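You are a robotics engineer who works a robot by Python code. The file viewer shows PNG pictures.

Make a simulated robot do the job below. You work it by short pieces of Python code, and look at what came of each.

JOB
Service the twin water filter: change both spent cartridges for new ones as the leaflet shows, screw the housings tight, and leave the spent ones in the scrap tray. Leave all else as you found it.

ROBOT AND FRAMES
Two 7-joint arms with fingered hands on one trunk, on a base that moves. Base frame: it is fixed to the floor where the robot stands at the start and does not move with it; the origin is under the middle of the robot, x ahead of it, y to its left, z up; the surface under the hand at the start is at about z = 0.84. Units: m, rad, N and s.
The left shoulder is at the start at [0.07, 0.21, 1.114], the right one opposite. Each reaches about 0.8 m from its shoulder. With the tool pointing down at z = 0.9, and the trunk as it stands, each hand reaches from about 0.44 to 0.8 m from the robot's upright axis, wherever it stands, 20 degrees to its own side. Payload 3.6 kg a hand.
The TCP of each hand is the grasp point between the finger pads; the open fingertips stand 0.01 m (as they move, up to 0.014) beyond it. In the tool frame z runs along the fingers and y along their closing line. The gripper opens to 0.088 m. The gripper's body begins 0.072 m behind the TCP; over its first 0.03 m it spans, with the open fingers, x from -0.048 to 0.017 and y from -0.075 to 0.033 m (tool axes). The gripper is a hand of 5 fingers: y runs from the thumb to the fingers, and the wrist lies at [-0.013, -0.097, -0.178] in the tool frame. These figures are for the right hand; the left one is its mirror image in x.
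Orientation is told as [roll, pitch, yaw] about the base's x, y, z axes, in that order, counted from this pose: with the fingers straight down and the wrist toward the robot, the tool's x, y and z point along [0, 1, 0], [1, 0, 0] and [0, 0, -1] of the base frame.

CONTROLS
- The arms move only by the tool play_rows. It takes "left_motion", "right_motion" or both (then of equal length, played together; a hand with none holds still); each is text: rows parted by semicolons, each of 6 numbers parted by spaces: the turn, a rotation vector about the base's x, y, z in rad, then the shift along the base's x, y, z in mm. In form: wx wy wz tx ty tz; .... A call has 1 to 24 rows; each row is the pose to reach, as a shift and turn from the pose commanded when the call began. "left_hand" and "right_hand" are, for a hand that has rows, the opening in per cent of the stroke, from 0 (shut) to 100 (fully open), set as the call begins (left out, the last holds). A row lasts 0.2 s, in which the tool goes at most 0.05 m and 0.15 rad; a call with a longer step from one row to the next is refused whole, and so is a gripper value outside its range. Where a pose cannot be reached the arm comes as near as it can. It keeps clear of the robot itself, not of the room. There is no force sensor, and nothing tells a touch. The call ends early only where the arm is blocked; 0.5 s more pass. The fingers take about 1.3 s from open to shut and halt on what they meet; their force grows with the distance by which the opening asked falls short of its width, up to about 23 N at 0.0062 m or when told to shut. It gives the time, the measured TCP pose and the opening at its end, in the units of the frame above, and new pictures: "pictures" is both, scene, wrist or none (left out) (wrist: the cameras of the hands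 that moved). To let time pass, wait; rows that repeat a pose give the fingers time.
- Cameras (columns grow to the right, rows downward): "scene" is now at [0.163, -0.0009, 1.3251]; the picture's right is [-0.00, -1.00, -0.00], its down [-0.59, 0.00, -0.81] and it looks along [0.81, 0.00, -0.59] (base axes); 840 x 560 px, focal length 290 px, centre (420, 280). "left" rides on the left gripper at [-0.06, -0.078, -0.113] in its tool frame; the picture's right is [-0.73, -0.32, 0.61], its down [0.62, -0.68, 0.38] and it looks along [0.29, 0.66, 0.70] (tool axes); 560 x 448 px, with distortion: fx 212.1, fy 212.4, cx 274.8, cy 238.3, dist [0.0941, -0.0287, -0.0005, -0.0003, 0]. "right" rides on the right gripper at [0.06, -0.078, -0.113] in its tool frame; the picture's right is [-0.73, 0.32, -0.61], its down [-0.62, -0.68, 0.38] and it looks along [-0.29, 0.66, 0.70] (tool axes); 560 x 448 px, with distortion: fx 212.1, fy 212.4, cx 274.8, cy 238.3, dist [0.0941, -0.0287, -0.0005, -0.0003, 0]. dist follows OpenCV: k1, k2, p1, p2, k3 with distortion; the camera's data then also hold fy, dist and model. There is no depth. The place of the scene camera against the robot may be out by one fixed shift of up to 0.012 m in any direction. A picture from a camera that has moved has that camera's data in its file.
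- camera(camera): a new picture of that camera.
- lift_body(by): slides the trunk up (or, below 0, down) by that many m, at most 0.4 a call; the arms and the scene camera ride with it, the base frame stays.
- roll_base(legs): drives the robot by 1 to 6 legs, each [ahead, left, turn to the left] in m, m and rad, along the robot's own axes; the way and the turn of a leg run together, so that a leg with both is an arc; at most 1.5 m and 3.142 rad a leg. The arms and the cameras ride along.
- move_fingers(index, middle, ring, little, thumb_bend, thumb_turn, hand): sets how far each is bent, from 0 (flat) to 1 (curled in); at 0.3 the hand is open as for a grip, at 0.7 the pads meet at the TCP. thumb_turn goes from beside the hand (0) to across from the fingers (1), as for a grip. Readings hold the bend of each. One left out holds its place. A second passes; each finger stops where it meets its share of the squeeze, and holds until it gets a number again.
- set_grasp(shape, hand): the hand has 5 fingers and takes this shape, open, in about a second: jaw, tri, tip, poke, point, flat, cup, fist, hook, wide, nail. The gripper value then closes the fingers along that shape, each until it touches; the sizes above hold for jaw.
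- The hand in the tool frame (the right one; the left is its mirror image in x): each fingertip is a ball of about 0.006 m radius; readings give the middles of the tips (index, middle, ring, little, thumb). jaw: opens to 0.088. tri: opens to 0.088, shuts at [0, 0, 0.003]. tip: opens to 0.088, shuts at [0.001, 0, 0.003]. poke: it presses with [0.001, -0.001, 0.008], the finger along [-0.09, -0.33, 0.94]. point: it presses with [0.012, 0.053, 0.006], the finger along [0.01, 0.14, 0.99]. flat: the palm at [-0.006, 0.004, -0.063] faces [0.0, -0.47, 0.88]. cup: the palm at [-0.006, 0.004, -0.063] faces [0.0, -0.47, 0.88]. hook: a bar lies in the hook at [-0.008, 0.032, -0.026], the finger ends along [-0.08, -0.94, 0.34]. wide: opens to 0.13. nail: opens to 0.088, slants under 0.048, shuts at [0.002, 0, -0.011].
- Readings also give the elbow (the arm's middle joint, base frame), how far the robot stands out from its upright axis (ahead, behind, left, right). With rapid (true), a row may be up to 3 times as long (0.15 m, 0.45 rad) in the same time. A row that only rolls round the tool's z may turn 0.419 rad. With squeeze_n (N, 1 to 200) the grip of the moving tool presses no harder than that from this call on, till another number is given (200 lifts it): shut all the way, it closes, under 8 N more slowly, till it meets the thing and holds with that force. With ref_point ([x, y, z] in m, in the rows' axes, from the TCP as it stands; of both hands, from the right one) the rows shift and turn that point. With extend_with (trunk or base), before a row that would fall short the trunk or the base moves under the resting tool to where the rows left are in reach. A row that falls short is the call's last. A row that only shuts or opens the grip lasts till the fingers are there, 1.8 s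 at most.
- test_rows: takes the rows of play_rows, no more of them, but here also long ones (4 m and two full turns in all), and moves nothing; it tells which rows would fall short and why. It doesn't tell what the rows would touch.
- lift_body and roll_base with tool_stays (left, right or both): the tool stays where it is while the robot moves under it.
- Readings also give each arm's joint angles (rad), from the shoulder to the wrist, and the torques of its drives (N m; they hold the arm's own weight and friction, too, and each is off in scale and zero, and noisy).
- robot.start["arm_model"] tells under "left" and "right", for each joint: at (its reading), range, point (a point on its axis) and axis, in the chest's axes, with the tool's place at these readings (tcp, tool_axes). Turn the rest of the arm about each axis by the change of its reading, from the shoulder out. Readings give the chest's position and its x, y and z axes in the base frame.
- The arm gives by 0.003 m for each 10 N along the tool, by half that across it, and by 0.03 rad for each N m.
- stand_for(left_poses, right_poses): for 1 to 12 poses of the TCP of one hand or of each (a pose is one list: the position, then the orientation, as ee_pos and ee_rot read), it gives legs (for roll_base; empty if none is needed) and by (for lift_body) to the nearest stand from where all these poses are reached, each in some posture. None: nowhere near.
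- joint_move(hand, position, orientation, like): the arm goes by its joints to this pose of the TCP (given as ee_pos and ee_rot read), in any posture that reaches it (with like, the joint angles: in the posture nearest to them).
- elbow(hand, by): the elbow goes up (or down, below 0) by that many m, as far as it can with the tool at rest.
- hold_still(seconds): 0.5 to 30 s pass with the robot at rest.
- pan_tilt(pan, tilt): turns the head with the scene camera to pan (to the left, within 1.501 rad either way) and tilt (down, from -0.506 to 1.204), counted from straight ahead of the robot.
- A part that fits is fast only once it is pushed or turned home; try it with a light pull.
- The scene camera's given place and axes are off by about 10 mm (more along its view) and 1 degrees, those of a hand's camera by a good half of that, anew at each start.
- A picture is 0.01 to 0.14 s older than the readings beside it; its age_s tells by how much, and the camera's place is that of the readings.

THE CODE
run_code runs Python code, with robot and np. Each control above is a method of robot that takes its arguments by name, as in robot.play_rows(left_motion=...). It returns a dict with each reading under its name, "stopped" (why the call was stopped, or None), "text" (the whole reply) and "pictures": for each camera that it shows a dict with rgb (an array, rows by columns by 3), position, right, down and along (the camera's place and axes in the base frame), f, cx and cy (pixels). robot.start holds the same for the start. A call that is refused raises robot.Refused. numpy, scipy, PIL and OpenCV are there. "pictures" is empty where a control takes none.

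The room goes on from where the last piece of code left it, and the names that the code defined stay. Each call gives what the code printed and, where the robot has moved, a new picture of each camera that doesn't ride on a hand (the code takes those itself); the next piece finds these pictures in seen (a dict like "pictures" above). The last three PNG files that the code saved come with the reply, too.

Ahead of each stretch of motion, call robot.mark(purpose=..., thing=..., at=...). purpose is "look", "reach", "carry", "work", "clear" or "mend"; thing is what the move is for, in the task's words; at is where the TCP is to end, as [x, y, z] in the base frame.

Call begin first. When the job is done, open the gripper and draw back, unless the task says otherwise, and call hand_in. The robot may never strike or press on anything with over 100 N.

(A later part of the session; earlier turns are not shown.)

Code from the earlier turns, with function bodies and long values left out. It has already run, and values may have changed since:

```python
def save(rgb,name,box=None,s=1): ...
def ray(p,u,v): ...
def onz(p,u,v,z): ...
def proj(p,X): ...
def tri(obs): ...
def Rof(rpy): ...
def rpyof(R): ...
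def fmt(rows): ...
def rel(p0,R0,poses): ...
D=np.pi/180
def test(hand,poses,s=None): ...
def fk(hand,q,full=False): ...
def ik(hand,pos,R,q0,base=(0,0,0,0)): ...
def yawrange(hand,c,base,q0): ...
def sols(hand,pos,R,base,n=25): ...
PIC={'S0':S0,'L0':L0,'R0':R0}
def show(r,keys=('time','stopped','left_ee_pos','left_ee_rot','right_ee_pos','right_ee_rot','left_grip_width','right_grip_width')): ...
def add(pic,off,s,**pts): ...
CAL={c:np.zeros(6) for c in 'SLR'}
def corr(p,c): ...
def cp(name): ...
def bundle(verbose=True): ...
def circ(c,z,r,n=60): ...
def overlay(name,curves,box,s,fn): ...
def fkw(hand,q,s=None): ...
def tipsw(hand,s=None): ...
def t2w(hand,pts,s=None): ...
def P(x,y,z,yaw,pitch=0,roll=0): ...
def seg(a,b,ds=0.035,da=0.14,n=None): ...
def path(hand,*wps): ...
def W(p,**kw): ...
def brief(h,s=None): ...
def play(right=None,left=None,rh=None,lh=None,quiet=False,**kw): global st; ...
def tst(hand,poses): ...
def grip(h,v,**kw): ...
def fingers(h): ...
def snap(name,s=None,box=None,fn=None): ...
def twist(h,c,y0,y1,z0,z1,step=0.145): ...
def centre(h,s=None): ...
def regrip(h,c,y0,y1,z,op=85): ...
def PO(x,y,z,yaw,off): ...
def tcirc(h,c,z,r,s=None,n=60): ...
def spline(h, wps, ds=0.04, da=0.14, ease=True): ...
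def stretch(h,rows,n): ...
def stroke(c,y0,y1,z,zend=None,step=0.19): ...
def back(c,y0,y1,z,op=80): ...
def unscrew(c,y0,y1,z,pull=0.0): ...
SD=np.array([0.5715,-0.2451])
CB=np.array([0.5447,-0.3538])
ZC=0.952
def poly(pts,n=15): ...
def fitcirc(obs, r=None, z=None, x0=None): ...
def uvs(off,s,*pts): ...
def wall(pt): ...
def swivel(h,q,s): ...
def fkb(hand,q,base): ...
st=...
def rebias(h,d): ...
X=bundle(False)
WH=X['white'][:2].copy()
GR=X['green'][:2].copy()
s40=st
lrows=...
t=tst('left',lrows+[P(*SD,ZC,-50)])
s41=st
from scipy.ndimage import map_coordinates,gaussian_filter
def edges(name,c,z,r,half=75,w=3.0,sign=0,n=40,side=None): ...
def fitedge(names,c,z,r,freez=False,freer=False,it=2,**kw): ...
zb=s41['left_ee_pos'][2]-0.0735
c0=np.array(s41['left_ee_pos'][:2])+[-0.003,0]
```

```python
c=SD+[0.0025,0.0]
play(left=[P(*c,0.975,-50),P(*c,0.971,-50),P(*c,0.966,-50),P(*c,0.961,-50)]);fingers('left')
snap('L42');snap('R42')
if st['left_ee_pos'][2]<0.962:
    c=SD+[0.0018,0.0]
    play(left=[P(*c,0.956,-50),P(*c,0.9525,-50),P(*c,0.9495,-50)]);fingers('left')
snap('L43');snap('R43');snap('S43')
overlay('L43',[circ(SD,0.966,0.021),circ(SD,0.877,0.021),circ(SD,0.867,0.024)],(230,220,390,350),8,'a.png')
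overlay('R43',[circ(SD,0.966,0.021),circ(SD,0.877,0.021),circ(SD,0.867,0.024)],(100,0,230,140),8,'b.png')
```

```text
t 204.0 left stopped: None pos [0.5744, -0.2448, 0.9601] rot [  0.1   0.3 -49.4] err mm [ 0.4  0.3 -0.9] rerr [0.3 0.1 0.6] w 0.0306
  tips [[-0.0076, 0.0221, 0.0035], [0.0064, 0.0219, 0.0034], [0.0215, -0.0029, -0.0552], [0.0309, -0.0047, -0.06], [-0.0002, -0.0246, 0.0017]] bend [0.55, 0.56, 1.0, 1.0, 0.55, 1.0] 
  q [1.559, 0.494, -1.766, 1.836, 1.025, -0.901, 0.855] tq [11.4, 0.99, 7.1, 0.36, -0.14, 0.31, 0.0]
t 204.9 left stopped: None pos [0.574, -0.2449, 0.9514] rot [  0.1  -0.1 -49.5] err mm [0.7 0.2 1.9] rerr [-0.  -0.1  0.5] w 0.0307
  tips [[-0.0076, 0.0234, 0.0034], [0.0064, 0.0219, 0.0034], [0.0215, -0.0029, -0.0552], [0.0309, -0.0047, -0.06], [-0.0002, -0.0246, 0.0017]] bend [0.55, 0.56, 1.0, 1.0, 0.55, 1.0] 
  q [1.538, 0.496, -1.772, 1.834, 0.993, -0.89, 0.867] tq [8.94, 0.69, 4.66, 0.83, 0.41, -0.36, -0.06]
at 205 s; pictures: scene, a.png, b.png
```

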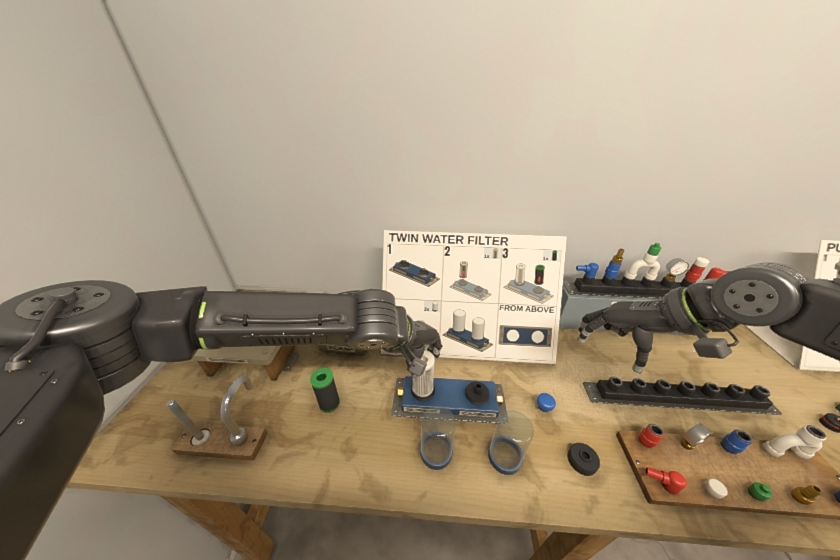

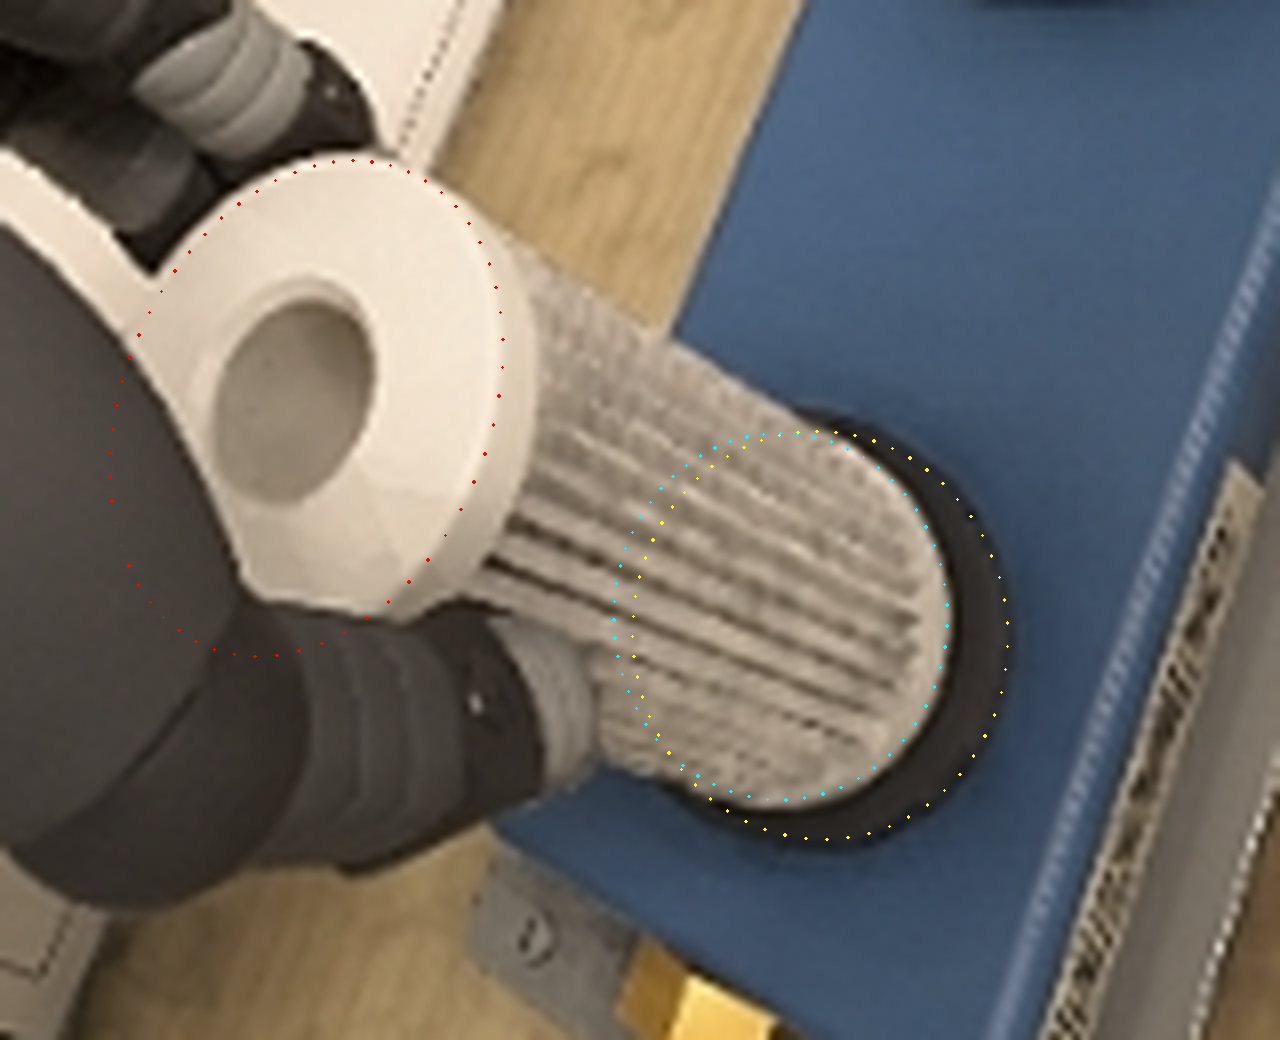

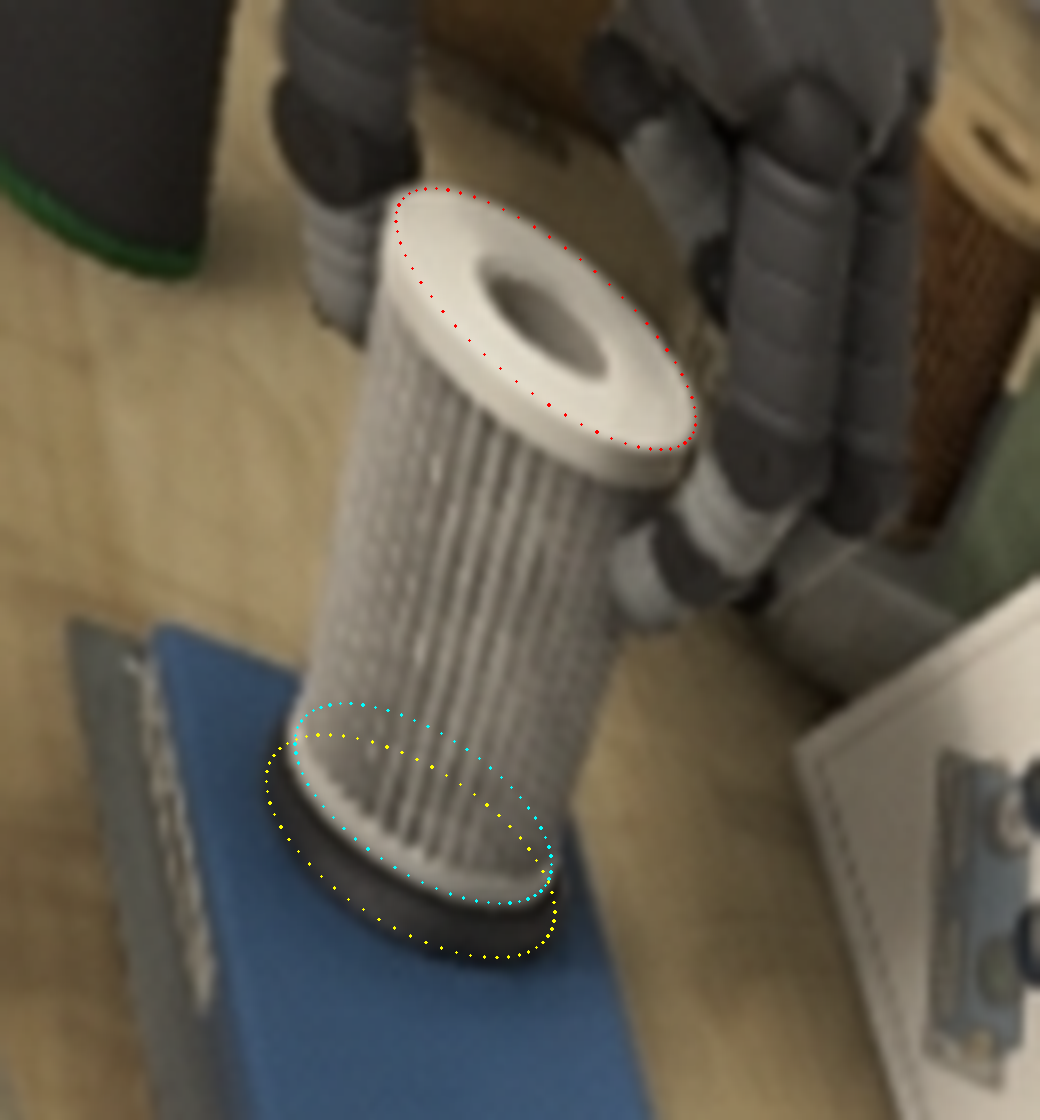

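```python
robot.mark(purpose='clear',thing='new sediment cartridge',at=[float(SD[0]),float(SD[1]),1.0])
play(left=[P(*(SD+[0.001,0]),0.952,-50)]*3,lh=75)
robot.mark(purpose='reach',thing='new carbon cartridge',at=[float(GR[0]),float(GR[1]),0.915])
lrows=spline('left',[(SD[0]+0.001,SD[1],0.982,-50),(0.576,-0.215,1.005,-50),(0.586,-0.11,0.998,-50),(GR[0],GR[1]-0.004,0.975,-50),(*GR,0.958,-50)],ds=0.036)
t=tst('left',lrows+[P(*GR,0.915,-50)]);print(len(lrows),t)
if t.startswith('every') and st['left_grip_width']>0.052: play(left=lrows)
snap('L44');snap('R44');snap('S44')
overlay('L44',[circ(GR,0.929,0.021),circ(GR,0.929,0.0085),circ(GR,0.84,0.021)],(240,200,420,360),8,'a.png')
overlay('R44',[circ(SD,0.966,0.021),circ(SD,0.877,0.021),circ(SD,0.867,0.024)],(100,0,230,140),8,'b.png')
print(fitedge(['L44'],GR,0.929,0.0212,side=(100,260)),fitedge(['L44'],GR,0.84,0.021,half=60))
```

```text
t 206.1 left stopped: None pos [0.5724, -0.2444, 0.9516] rot [  0.1   0.2 -49.4] err mm [-0.1  0.7 -0.4] rerr [0.2 0.1 0.6] w 0.0647
9 every row is in reach
t 208.8 left stopped: None pos [0.5898, -0.0483, 0.9594] rot [  0.1   0.1 -49.4] err mm [-1.4  0.9  1.4] rerr [0.1 0.  0.6] w 0.0671
(array([ 0.5922, -0.0483]), 0.929, 0.0212, np.float64(0.11), [40]) (array([ 0.592 , -0.0481]), 0.84, 0.021, np.float64(0.12), [40])
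at 209 s; pictures: scene, a.png, b.png
```

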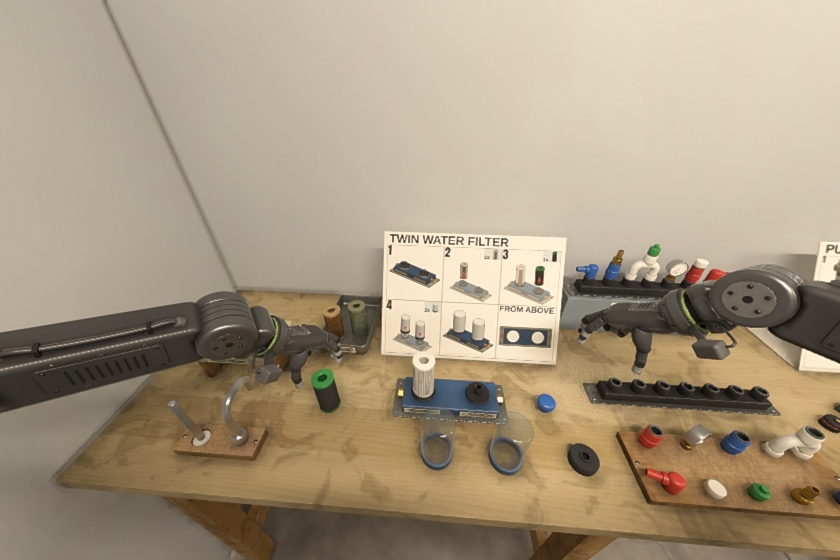

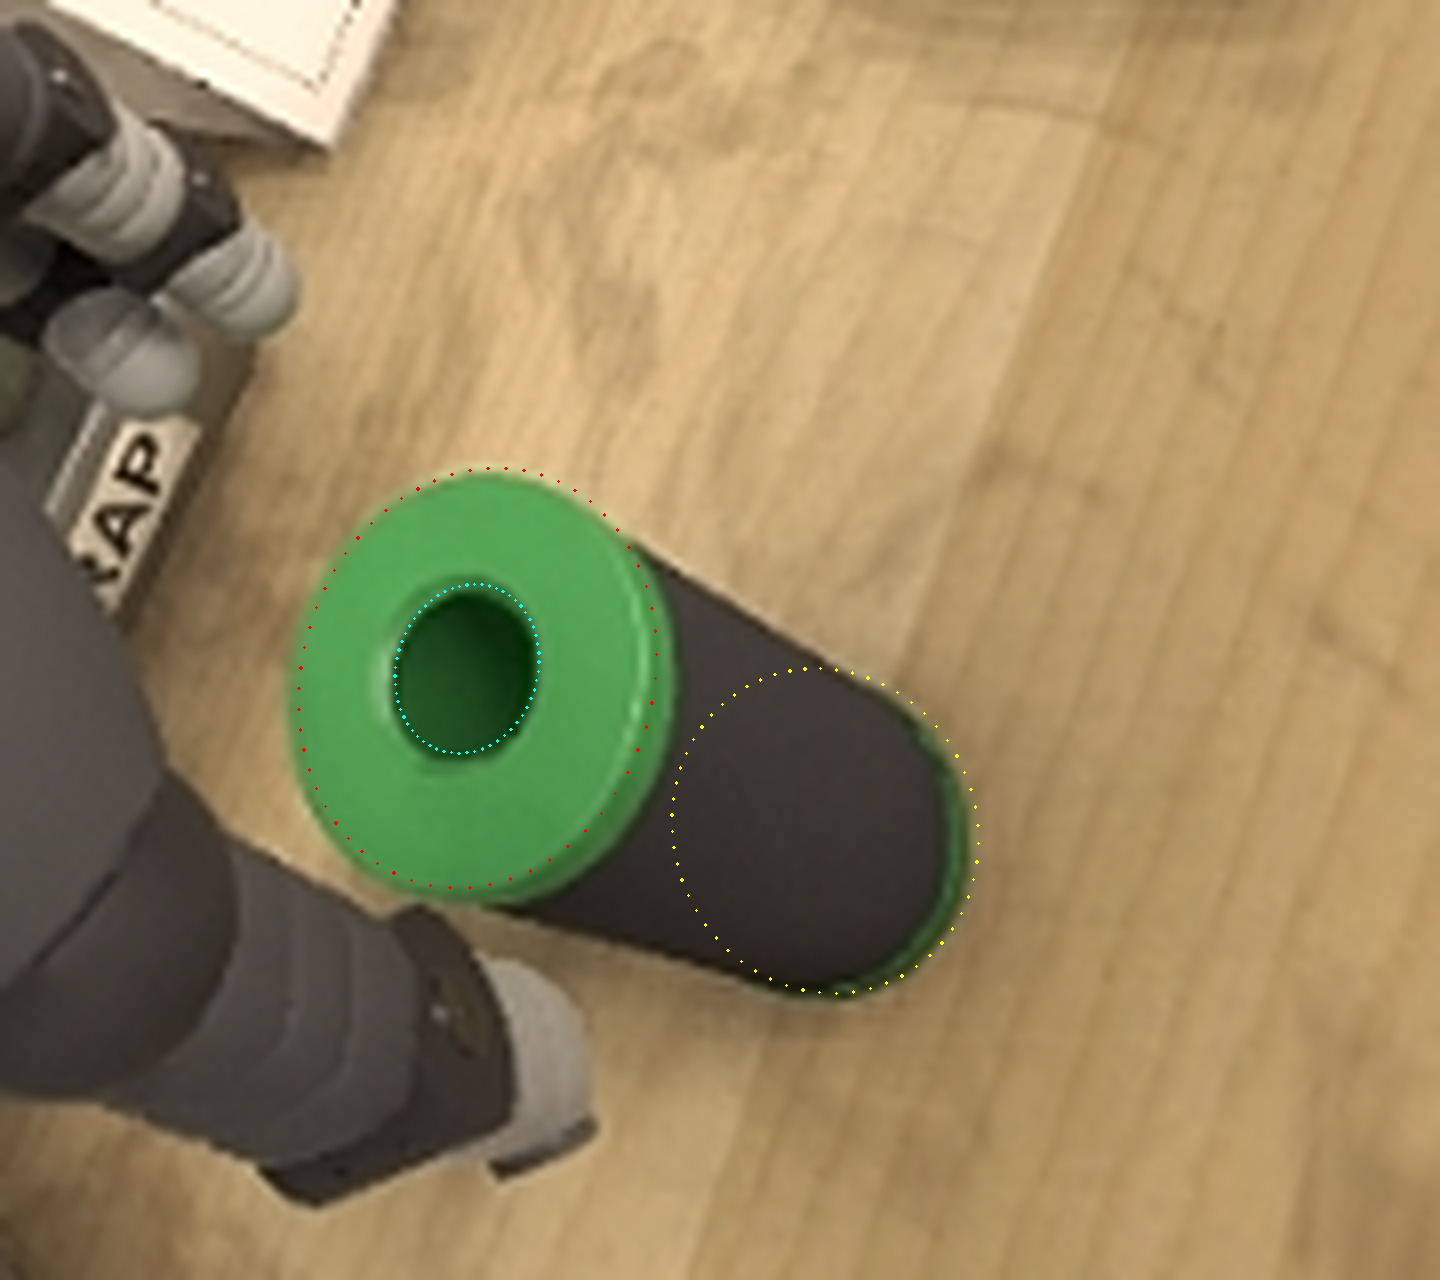

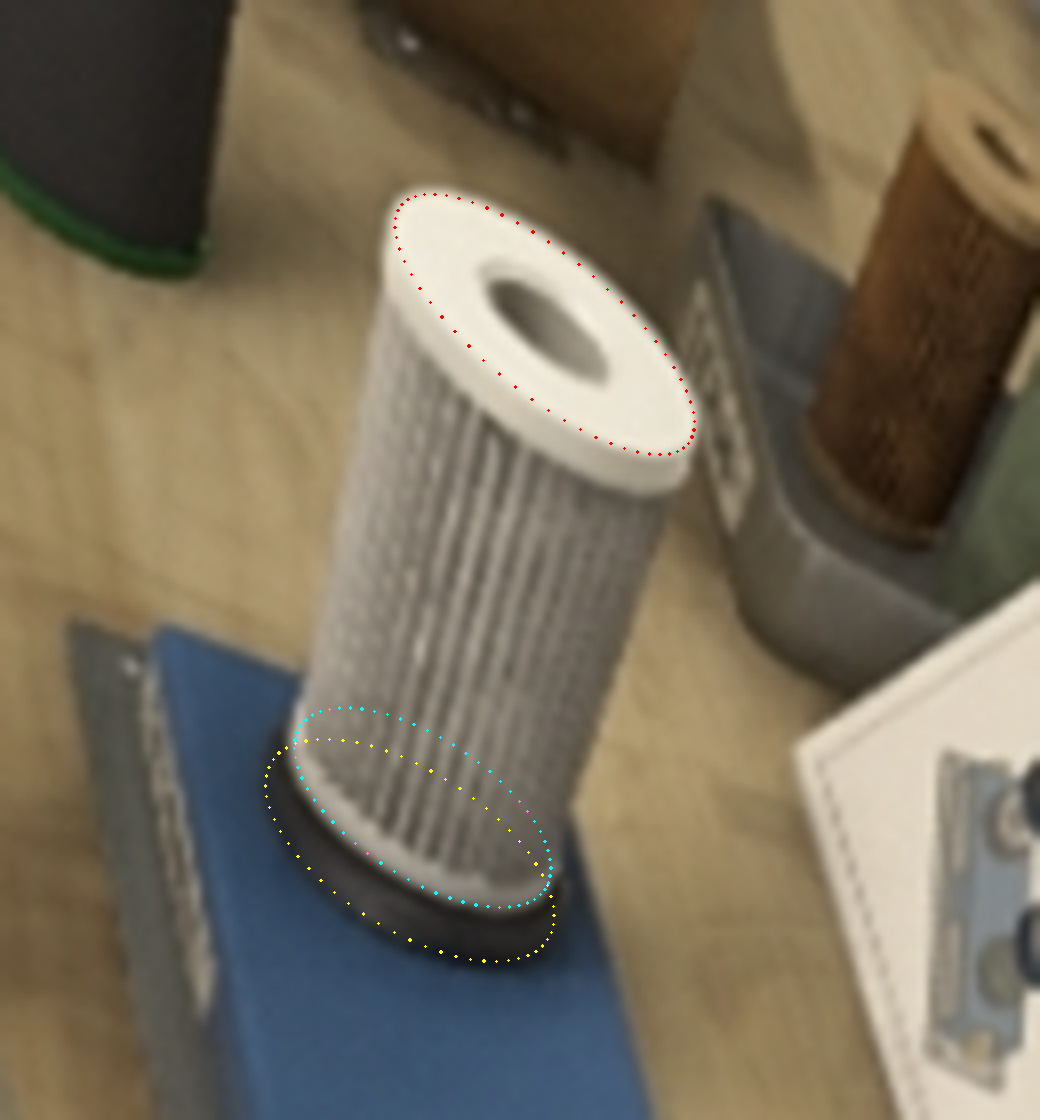

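```python
g=np.array([0.5923,-0.0487])
play(left=[P(*g,z,-50) for z in (0.943,0.927,0.919,0.915)])
grip('left',0);centre('left');snap('L45');s45=st
robot.mark(purpose='carry',thing='new carbon cartridge',at=[float(CB[0]),float(CB[1]),ZC])
lrows=spline('left',[(g[0],g[1]-0.003,0.955,-50),(0.588,-0.085,1.015,-50),(0.579,-0.17,1.06,-50),(0.562,-0.28,1.065,-50),(0.548,-0.338,1.035,-50),(*CB,1.0,-50),(*CB,0.978,-50)],ds=0.038)
t=tst('left',lrows+[P(*CB,ZC,-50)]);print(len(lrows),t)
if t.startswith('every') and 0.025<st['left_grip_width']<0.045: play(left=lrows);centre('left')
snap('L46');snap('S46');snap('R46');s46=st
zb=0.84+s46['left_ee_pos'][2]-s45['left_ee_pos'][2];print(zb)
overlay('L46',[circ(CB,0.903,0.021),circ(CB,0.877,0.024),circ(CB,0.867,0.024)],(230,220,390,350),8,'a.png')
overlay('S46',[circ(CB,0.903,0.021),circ(CB,0.867,0.024)],(420,340,530,430),11,'b.png')
overlay('R46',[circ(CB,0.903,0.021),circ(CB,0.867,0.024)],(120,60,260,200),8,'c.png')
for nm in (['L46'],['S46'],['R46']): print(nm,'foot',fitedge(nm,CB,0.903,0.021,half=65,w=4),'boss',fitedge(nm,CB,0.867,0.0243,sign=1,half=65))
print(fitedge(['L45'],g,0.84,0.021,half=60,w=4),s45['left_ee_pos'])
```

```text
t 210.1 left stopped: None pos [0.5909, -0.0491, 0.9134] rot [  0.1   0.2 -49.4] err mm [-1.4 -0.4 -1.6] rerr [0.2 0.1 0.6] w 0.0671
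t 211.9 left stopped: None pos [0.5909, -0.0492, 0.9134] rot [  0.1   0.1 -49.4] err mm [-1.4 -0.5 -1.6] rerr [0.1 0.  0.6] w 0.0374
  grip centre tool [ 2.2 -2.2] r 27.1 world [ 0.5912 -0.0461  0.9104] tip z [0.0035 0.0036 0.0026]
13 every row is in reach
t 215.7 left stopped: None pos [0.5435, -0.3542, 0.9765] rot [  0.1   0.2 -49.4] err mm [-1.2 -0.4 -1.5] rerr [0.2 0.1 0.6] w 0.0288
  grip centre tool [-2.7 -1.7] r 23.9 world [ 0.5404 -0.3547  0.9735] tip z [0.0021 0.003  0.0029]
0.9031
['L46'] foot (array([ 0.5409, -0.3539]), 0.903, 0.021, np.float64(1.02), [40]) boss (array([ 0.5448, -0.3522]), 0.867, 0.0243, np.float64(0.3), [40])
['S46'] foot (array([ 0.5398, -0.3526]), 0.903, 0.021, np.float64(0.44), [38]) boss (array([ 0.5457, -0.352 ]), 0.867, 0.0243, np.float64(1.02), [38])
['R46'] foot (array([ 0.5412, -0.357 ]), 0.903, 0.021, np.float64(0.66), [40]) boss (array([ 0.5448, -0.3564]), 0.867, 0.0243, np.float64(0.19), [40])
(array([ 0.5905, -0.047 ]), 0.84, 0.021, np.float64(0.15), [40]) [0.5909, -0.0492, 0.9134]
at 216 s; pictures: scene, a.png, b.png, c.png
```

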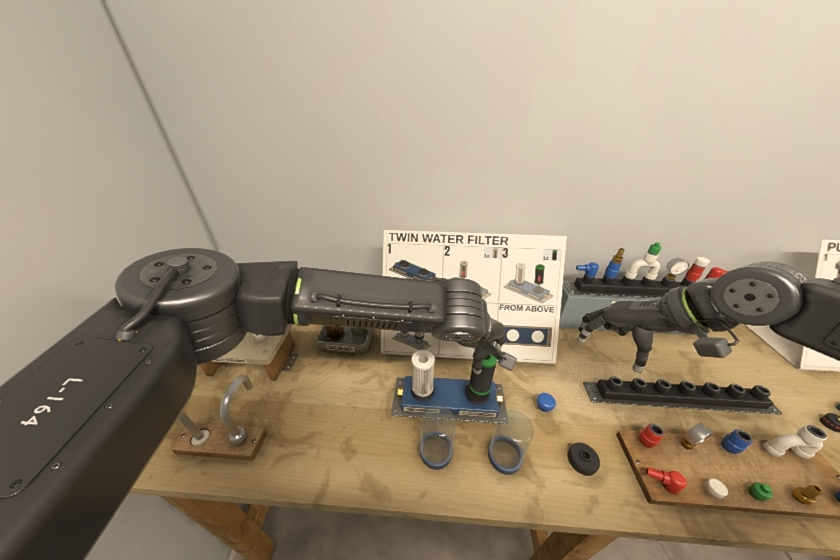

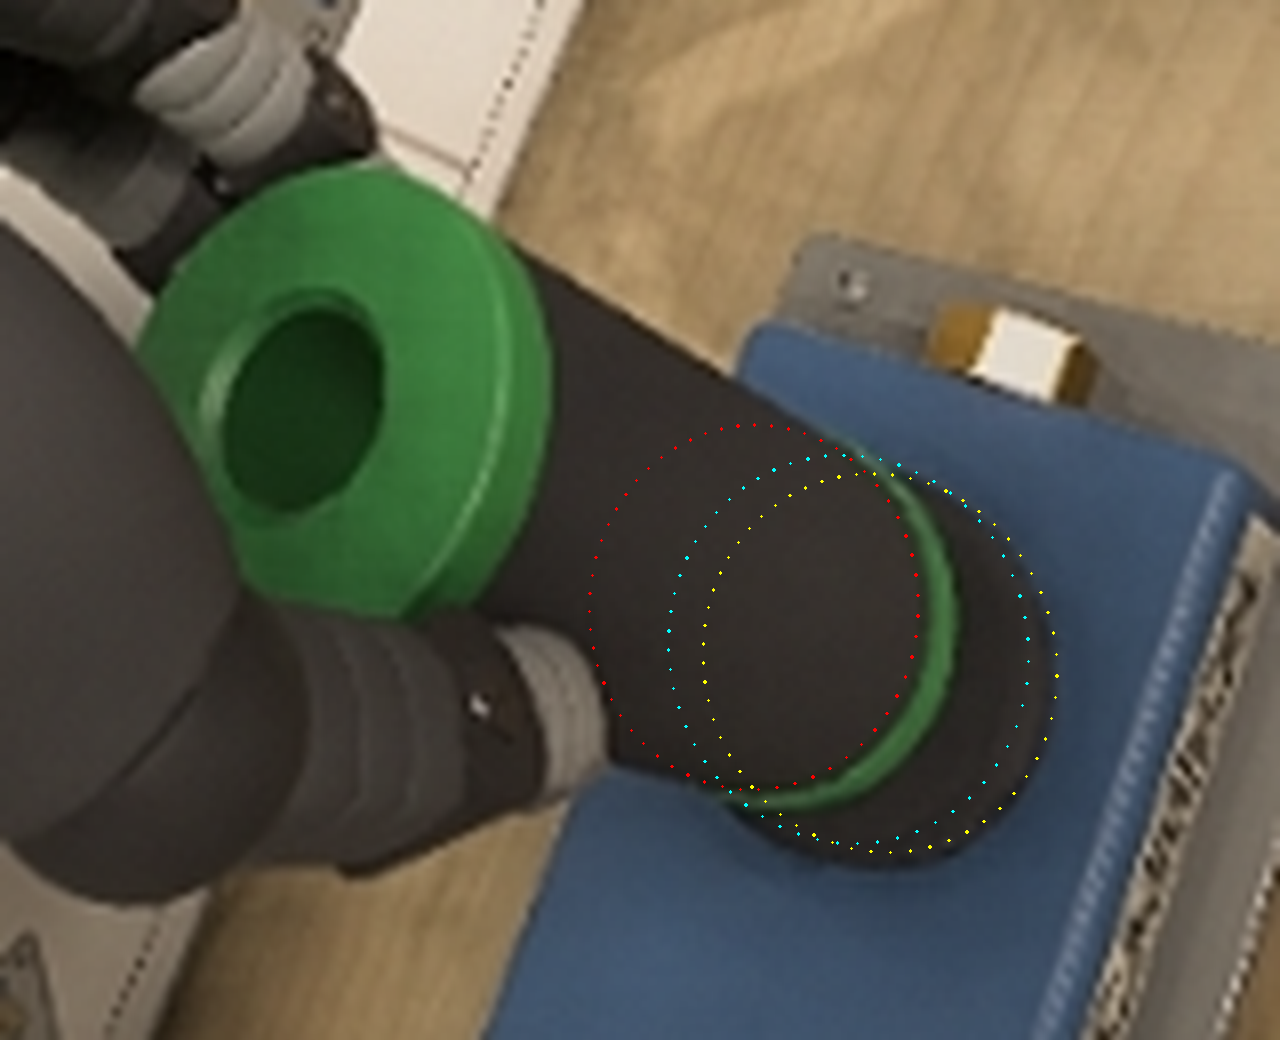

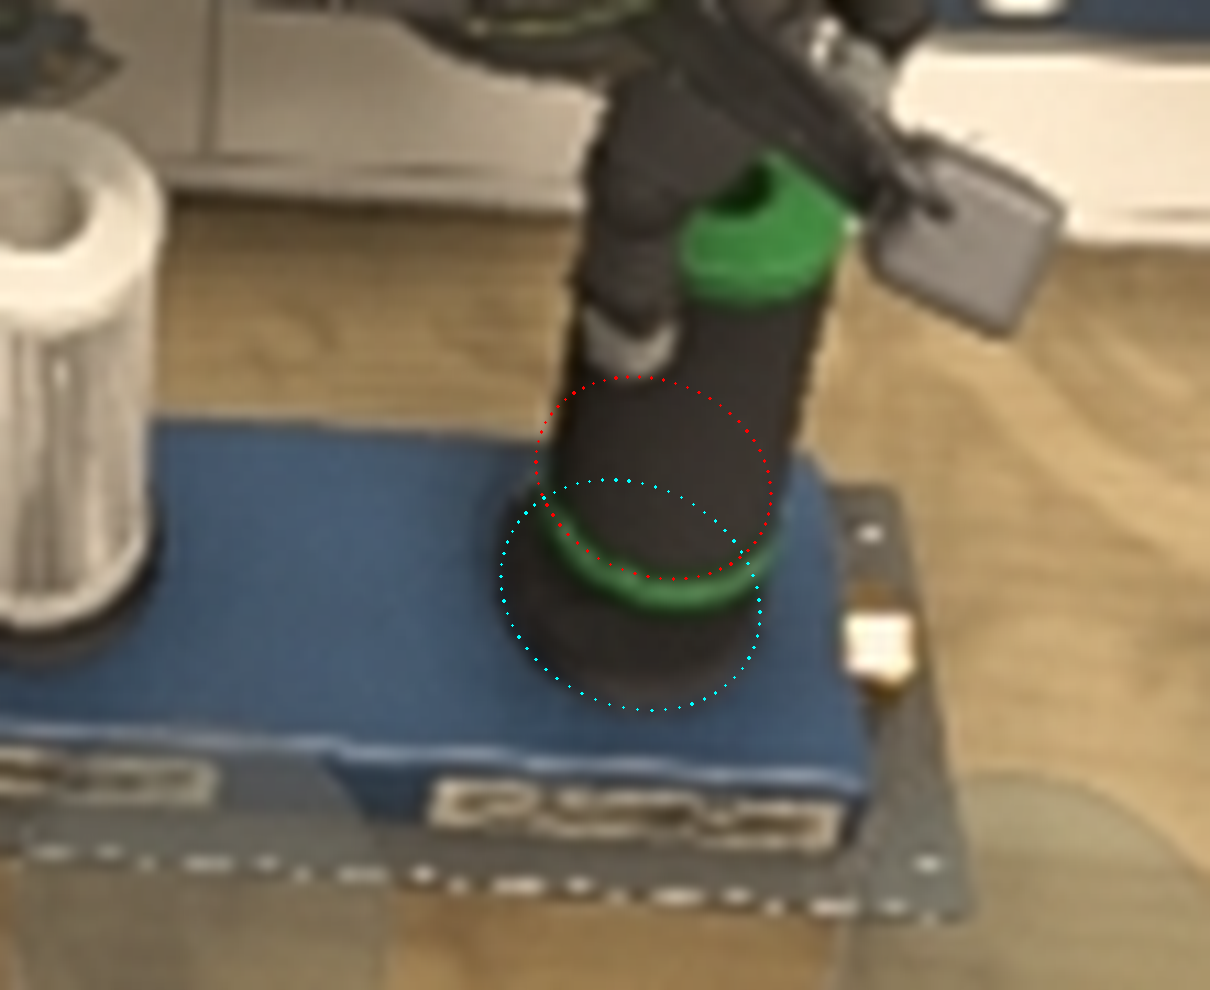

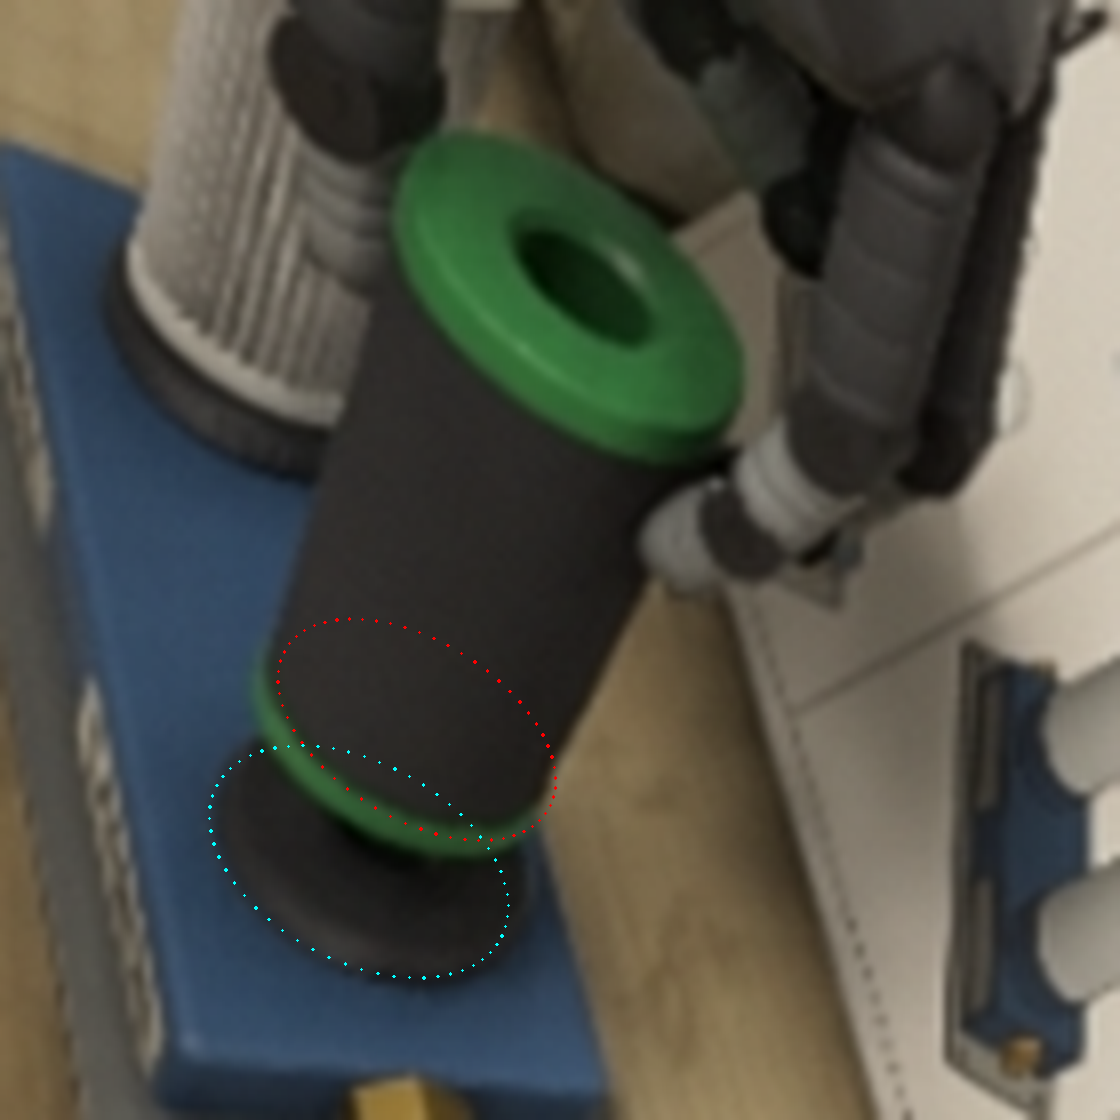

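```python
for nm in (['L46'],['S46'],['R46']): print(nm,'foot',fitedge(nm,CB+[-0.0045,-0.001],0.903,0.021,half=55,w=2.2,sign=-1),'boss',fitedge(nm,CB,0.867,0.0243,sign=1,half=55))
print('all foot',fitedge(['L46','S46','R46'],CB+[-0.0045,-0.001],0.903,0.021,sign=-1,half=55,w=2.2,freez=True))
print('all boss',fitedge(['L46','R46'],CB,0.867,0.0243,sign=1,half=55,freez=True))
print('top',fitedge(['L46'],CB+[-0.002,0],0.992,0.0212,side=(100,200),w=3))
```

```text
['L46'] foot (array([ 0.5405, -0.3529]), 0.903, 0.021, np.float64(0.12), [40]) boss (array([ 0.5449, -0.3522]), 0.867, 0.0243, np.float64(0.23), [40])
['S46'] foot (array([ 0.5393, -0.3532]), 0.903, 0.021, np.float64(0.11), [40]) boss (array([ 0.5454, -0.3524]), 0.867, 0.0243, np.float64(1.06), [38])
['R46'] foot (array([ 0.5402, -0.3567]), 0.903, 0.021, np.float64(0.08), [40]) boss (array([ 0.5449, -0.3564]), 0.867, 0.0243, np.float64(0.21), [40])
all foot (array([ 0.542 , -0.3535]), np.float64(0.899), 0.021, np.float64(0.26), [40, 40, 40])
all boss (array([ 0.5468, -0.3526]), np.float64(0.8615), 0.0243, np.float64(0.36), [40, 40])
top (array([ 0.5399, -0.3528]), 0.992, 0.0212, np.float64(0.55), [34])
at 216 s; pictures: none, as the robot has not moved
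```

```python
c=CB+[0.0045,0.0006]
play(left=[P(*(CB+[0.003,0.0004]),0.9765,-50),P(*c,0.974,-50),P(*c,0.971,-50),P(*c,0.966,-50),P(*c,0.961,-50)]);fingers('left')
if st['left_ee_pos'][2]<0.962:
    play(left=[P(*c,0.956,-50),P(*c,0.952,-50),P(*c,0.949,-50)]);fingers('left')
snap('L47');snap('R47')
overlay('L47',[circ(CB,0.966,0.021),circ(CB,0.877,0.021),circ(CB,0.867,0.024)],(230,220,390,350),8,'a.png')
overlay('R47',[circ(CB,0.966,0.021),circ(CB,0.877,0.021),circ(CB,0.867,0.024)],(120,60,260,200),8,'b.png')
```

```text
t 217.1 left stopped: None pos [0.5488, -0.3529, 0.9622] rot [  0.1   0.2 -49.4] err mm [-0.4  0.3  1.2] rerr [0.2 0.1 0.6] w 0.0288
  tips [[-0.008, 0.0216, 0.0021], [0.0067, 0.0213, 0.0026], [0.0213, -0.0039, -0.0544], [0.0308, -0.0048, -0.0597], [-0.0015, -0.0255, 0.0029]] bend [0.56, 0.57, 1.0, 1.0, 0.55, 1.0] 
  q [1.587, 0.148, -1.798, 1.614, 1.03, -0.925, 0.998] tq [11.9, 1.44, 6.89, -0.26, -0.15, 0.27, -0.03]
at 217 s; pictures: scene, a.png, b.png
```

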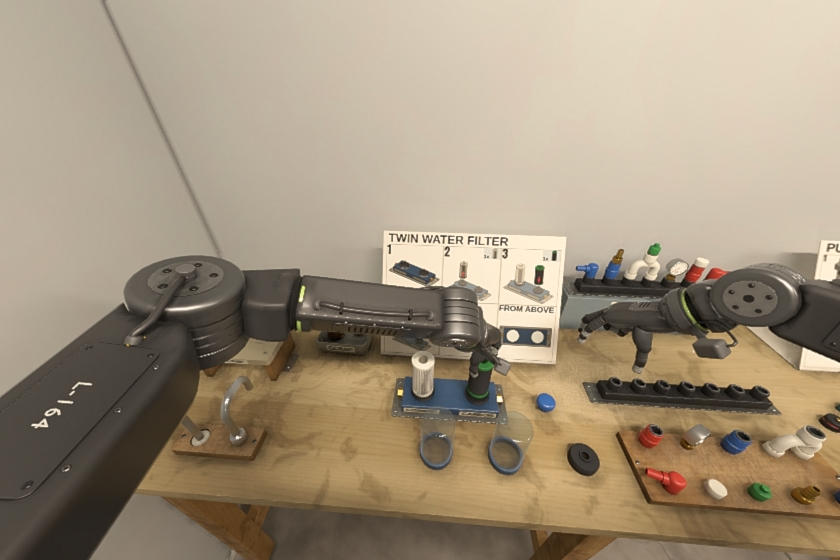

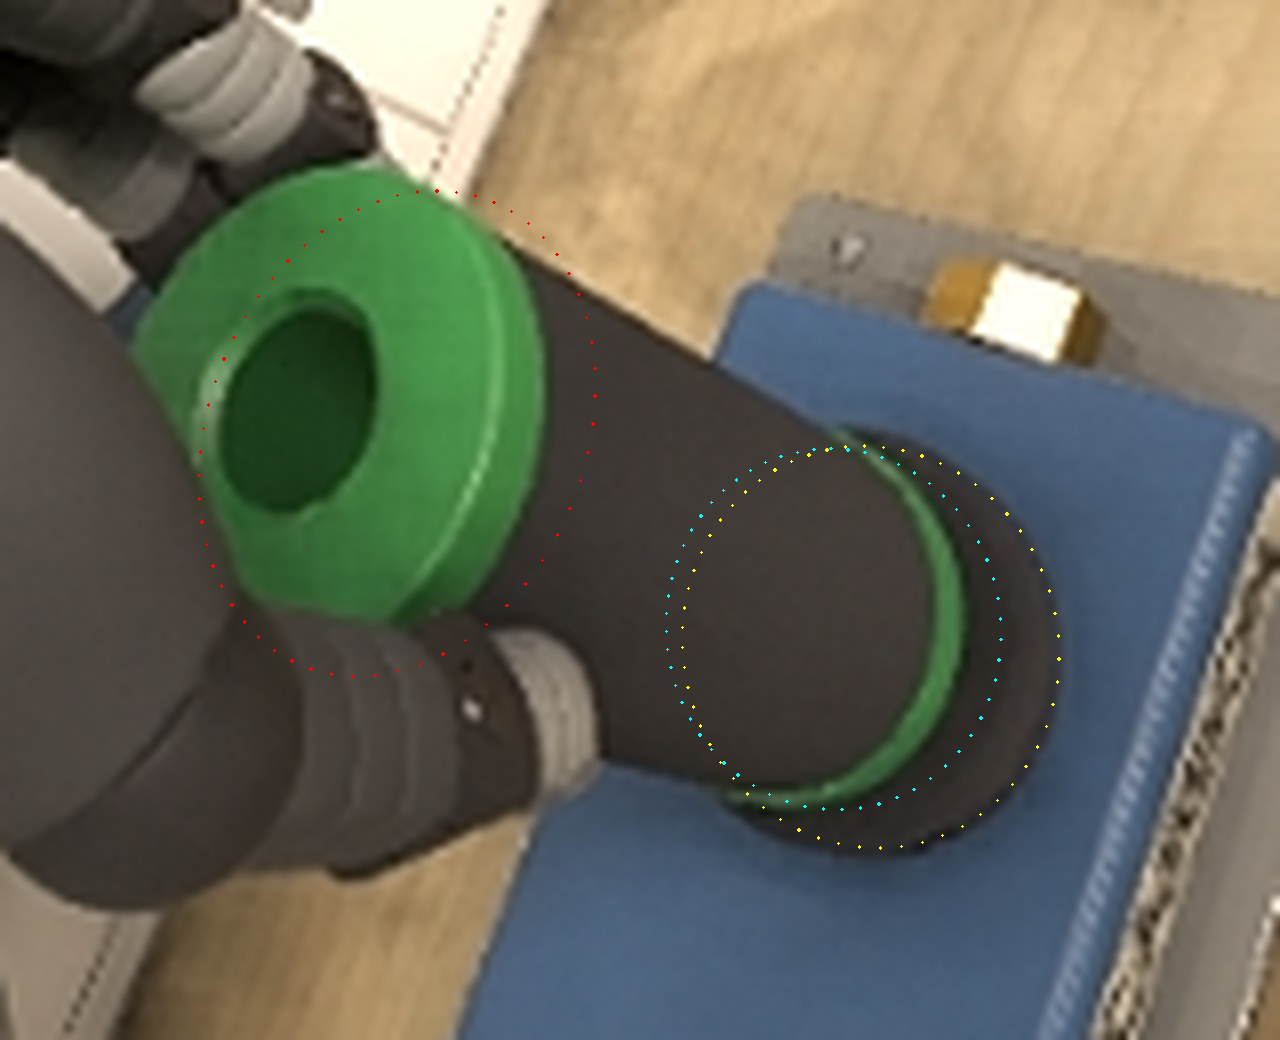

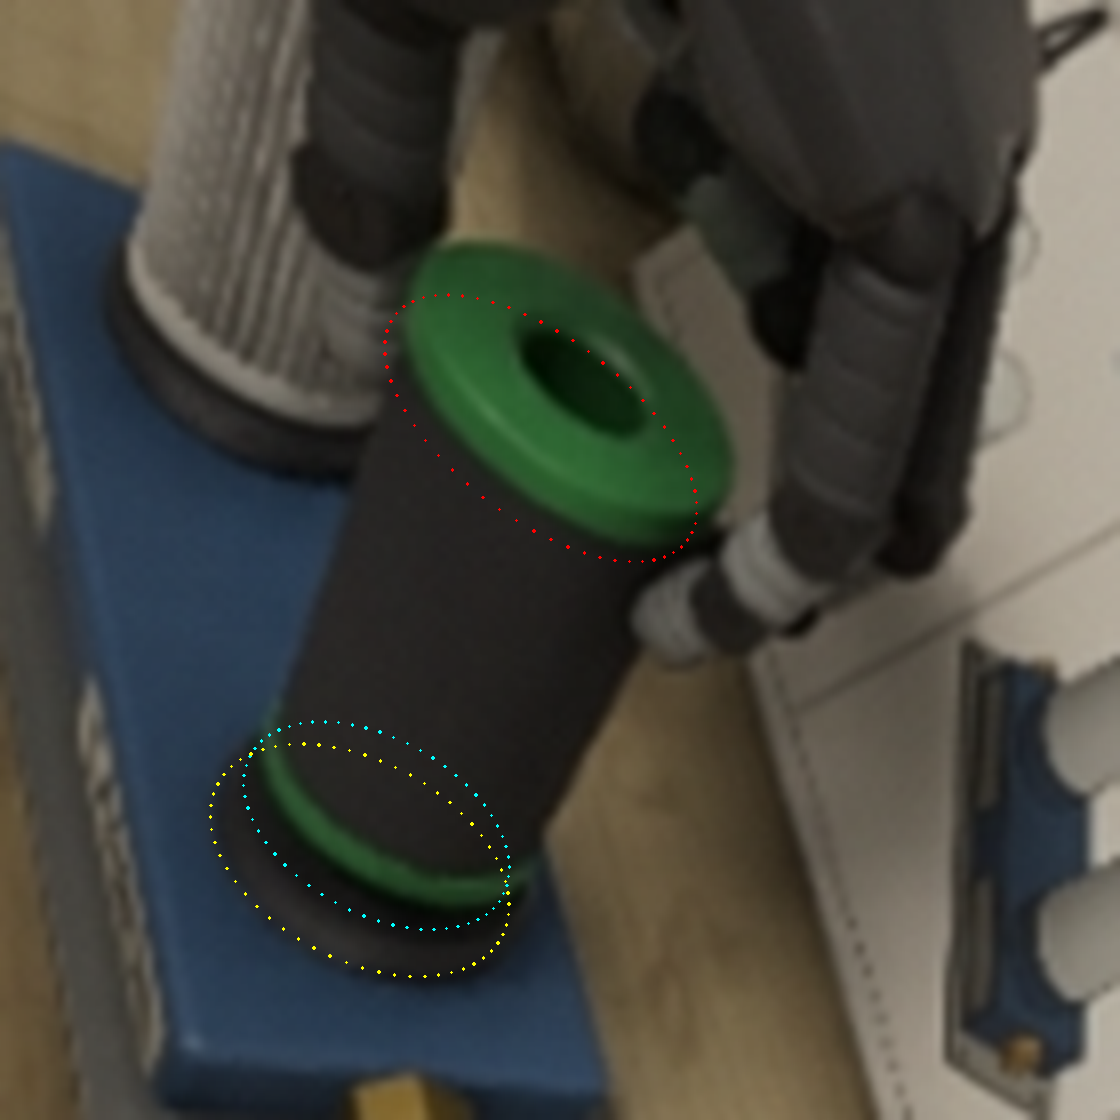

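```python
c=CB+[0.0038,0.0006]
play(left=[P(*c,0.956,-50),P(*c,0.952,-50),P(*c,0.949,-50)]);fingers('left')
snap('L48');snap('R48')
overlay('L48',[circ(CB,0.966,0.021),circ(CB,0.877,0.021),circ(CB,0.867,0.024)],(230,220,390,350),8,'a.png')
overlay('R48',[circ(CB,0.966,0.021),circ(CB,0.877,0.021),circ(CB,0.867,0.024)],(120,60,260,200),8,'b.png')
```

```text
t 218.1 left stopped: None pos [0.5483, -0.3532, 0.9513] rot [  0.1   0.1 -49.4] err mm [-0.2  0.   2.3] rerr [0.1 0.  0.6] w 0.0293
  tips [[-0.008, 0.0216, 0.0021], [0.0067, 0.0213, 0.0026], [0.0213, -0.0039, -0.0544], [0.0308, -0.0048, -0.0597], [0.0006, -0.0246, 0.0021]] bend [0.56, 0.57, 1.0, 1.0, 0.55, 1.0] 
  q [1.564, 0.145, -1.805, 1.607, 1.002, -0.916, 1.009] tq [9.32, 2.31, 4.21, -0.18, 0.29, -0.38, -0.19]
at 218 s; pictures: scene, a.png, b.png
```

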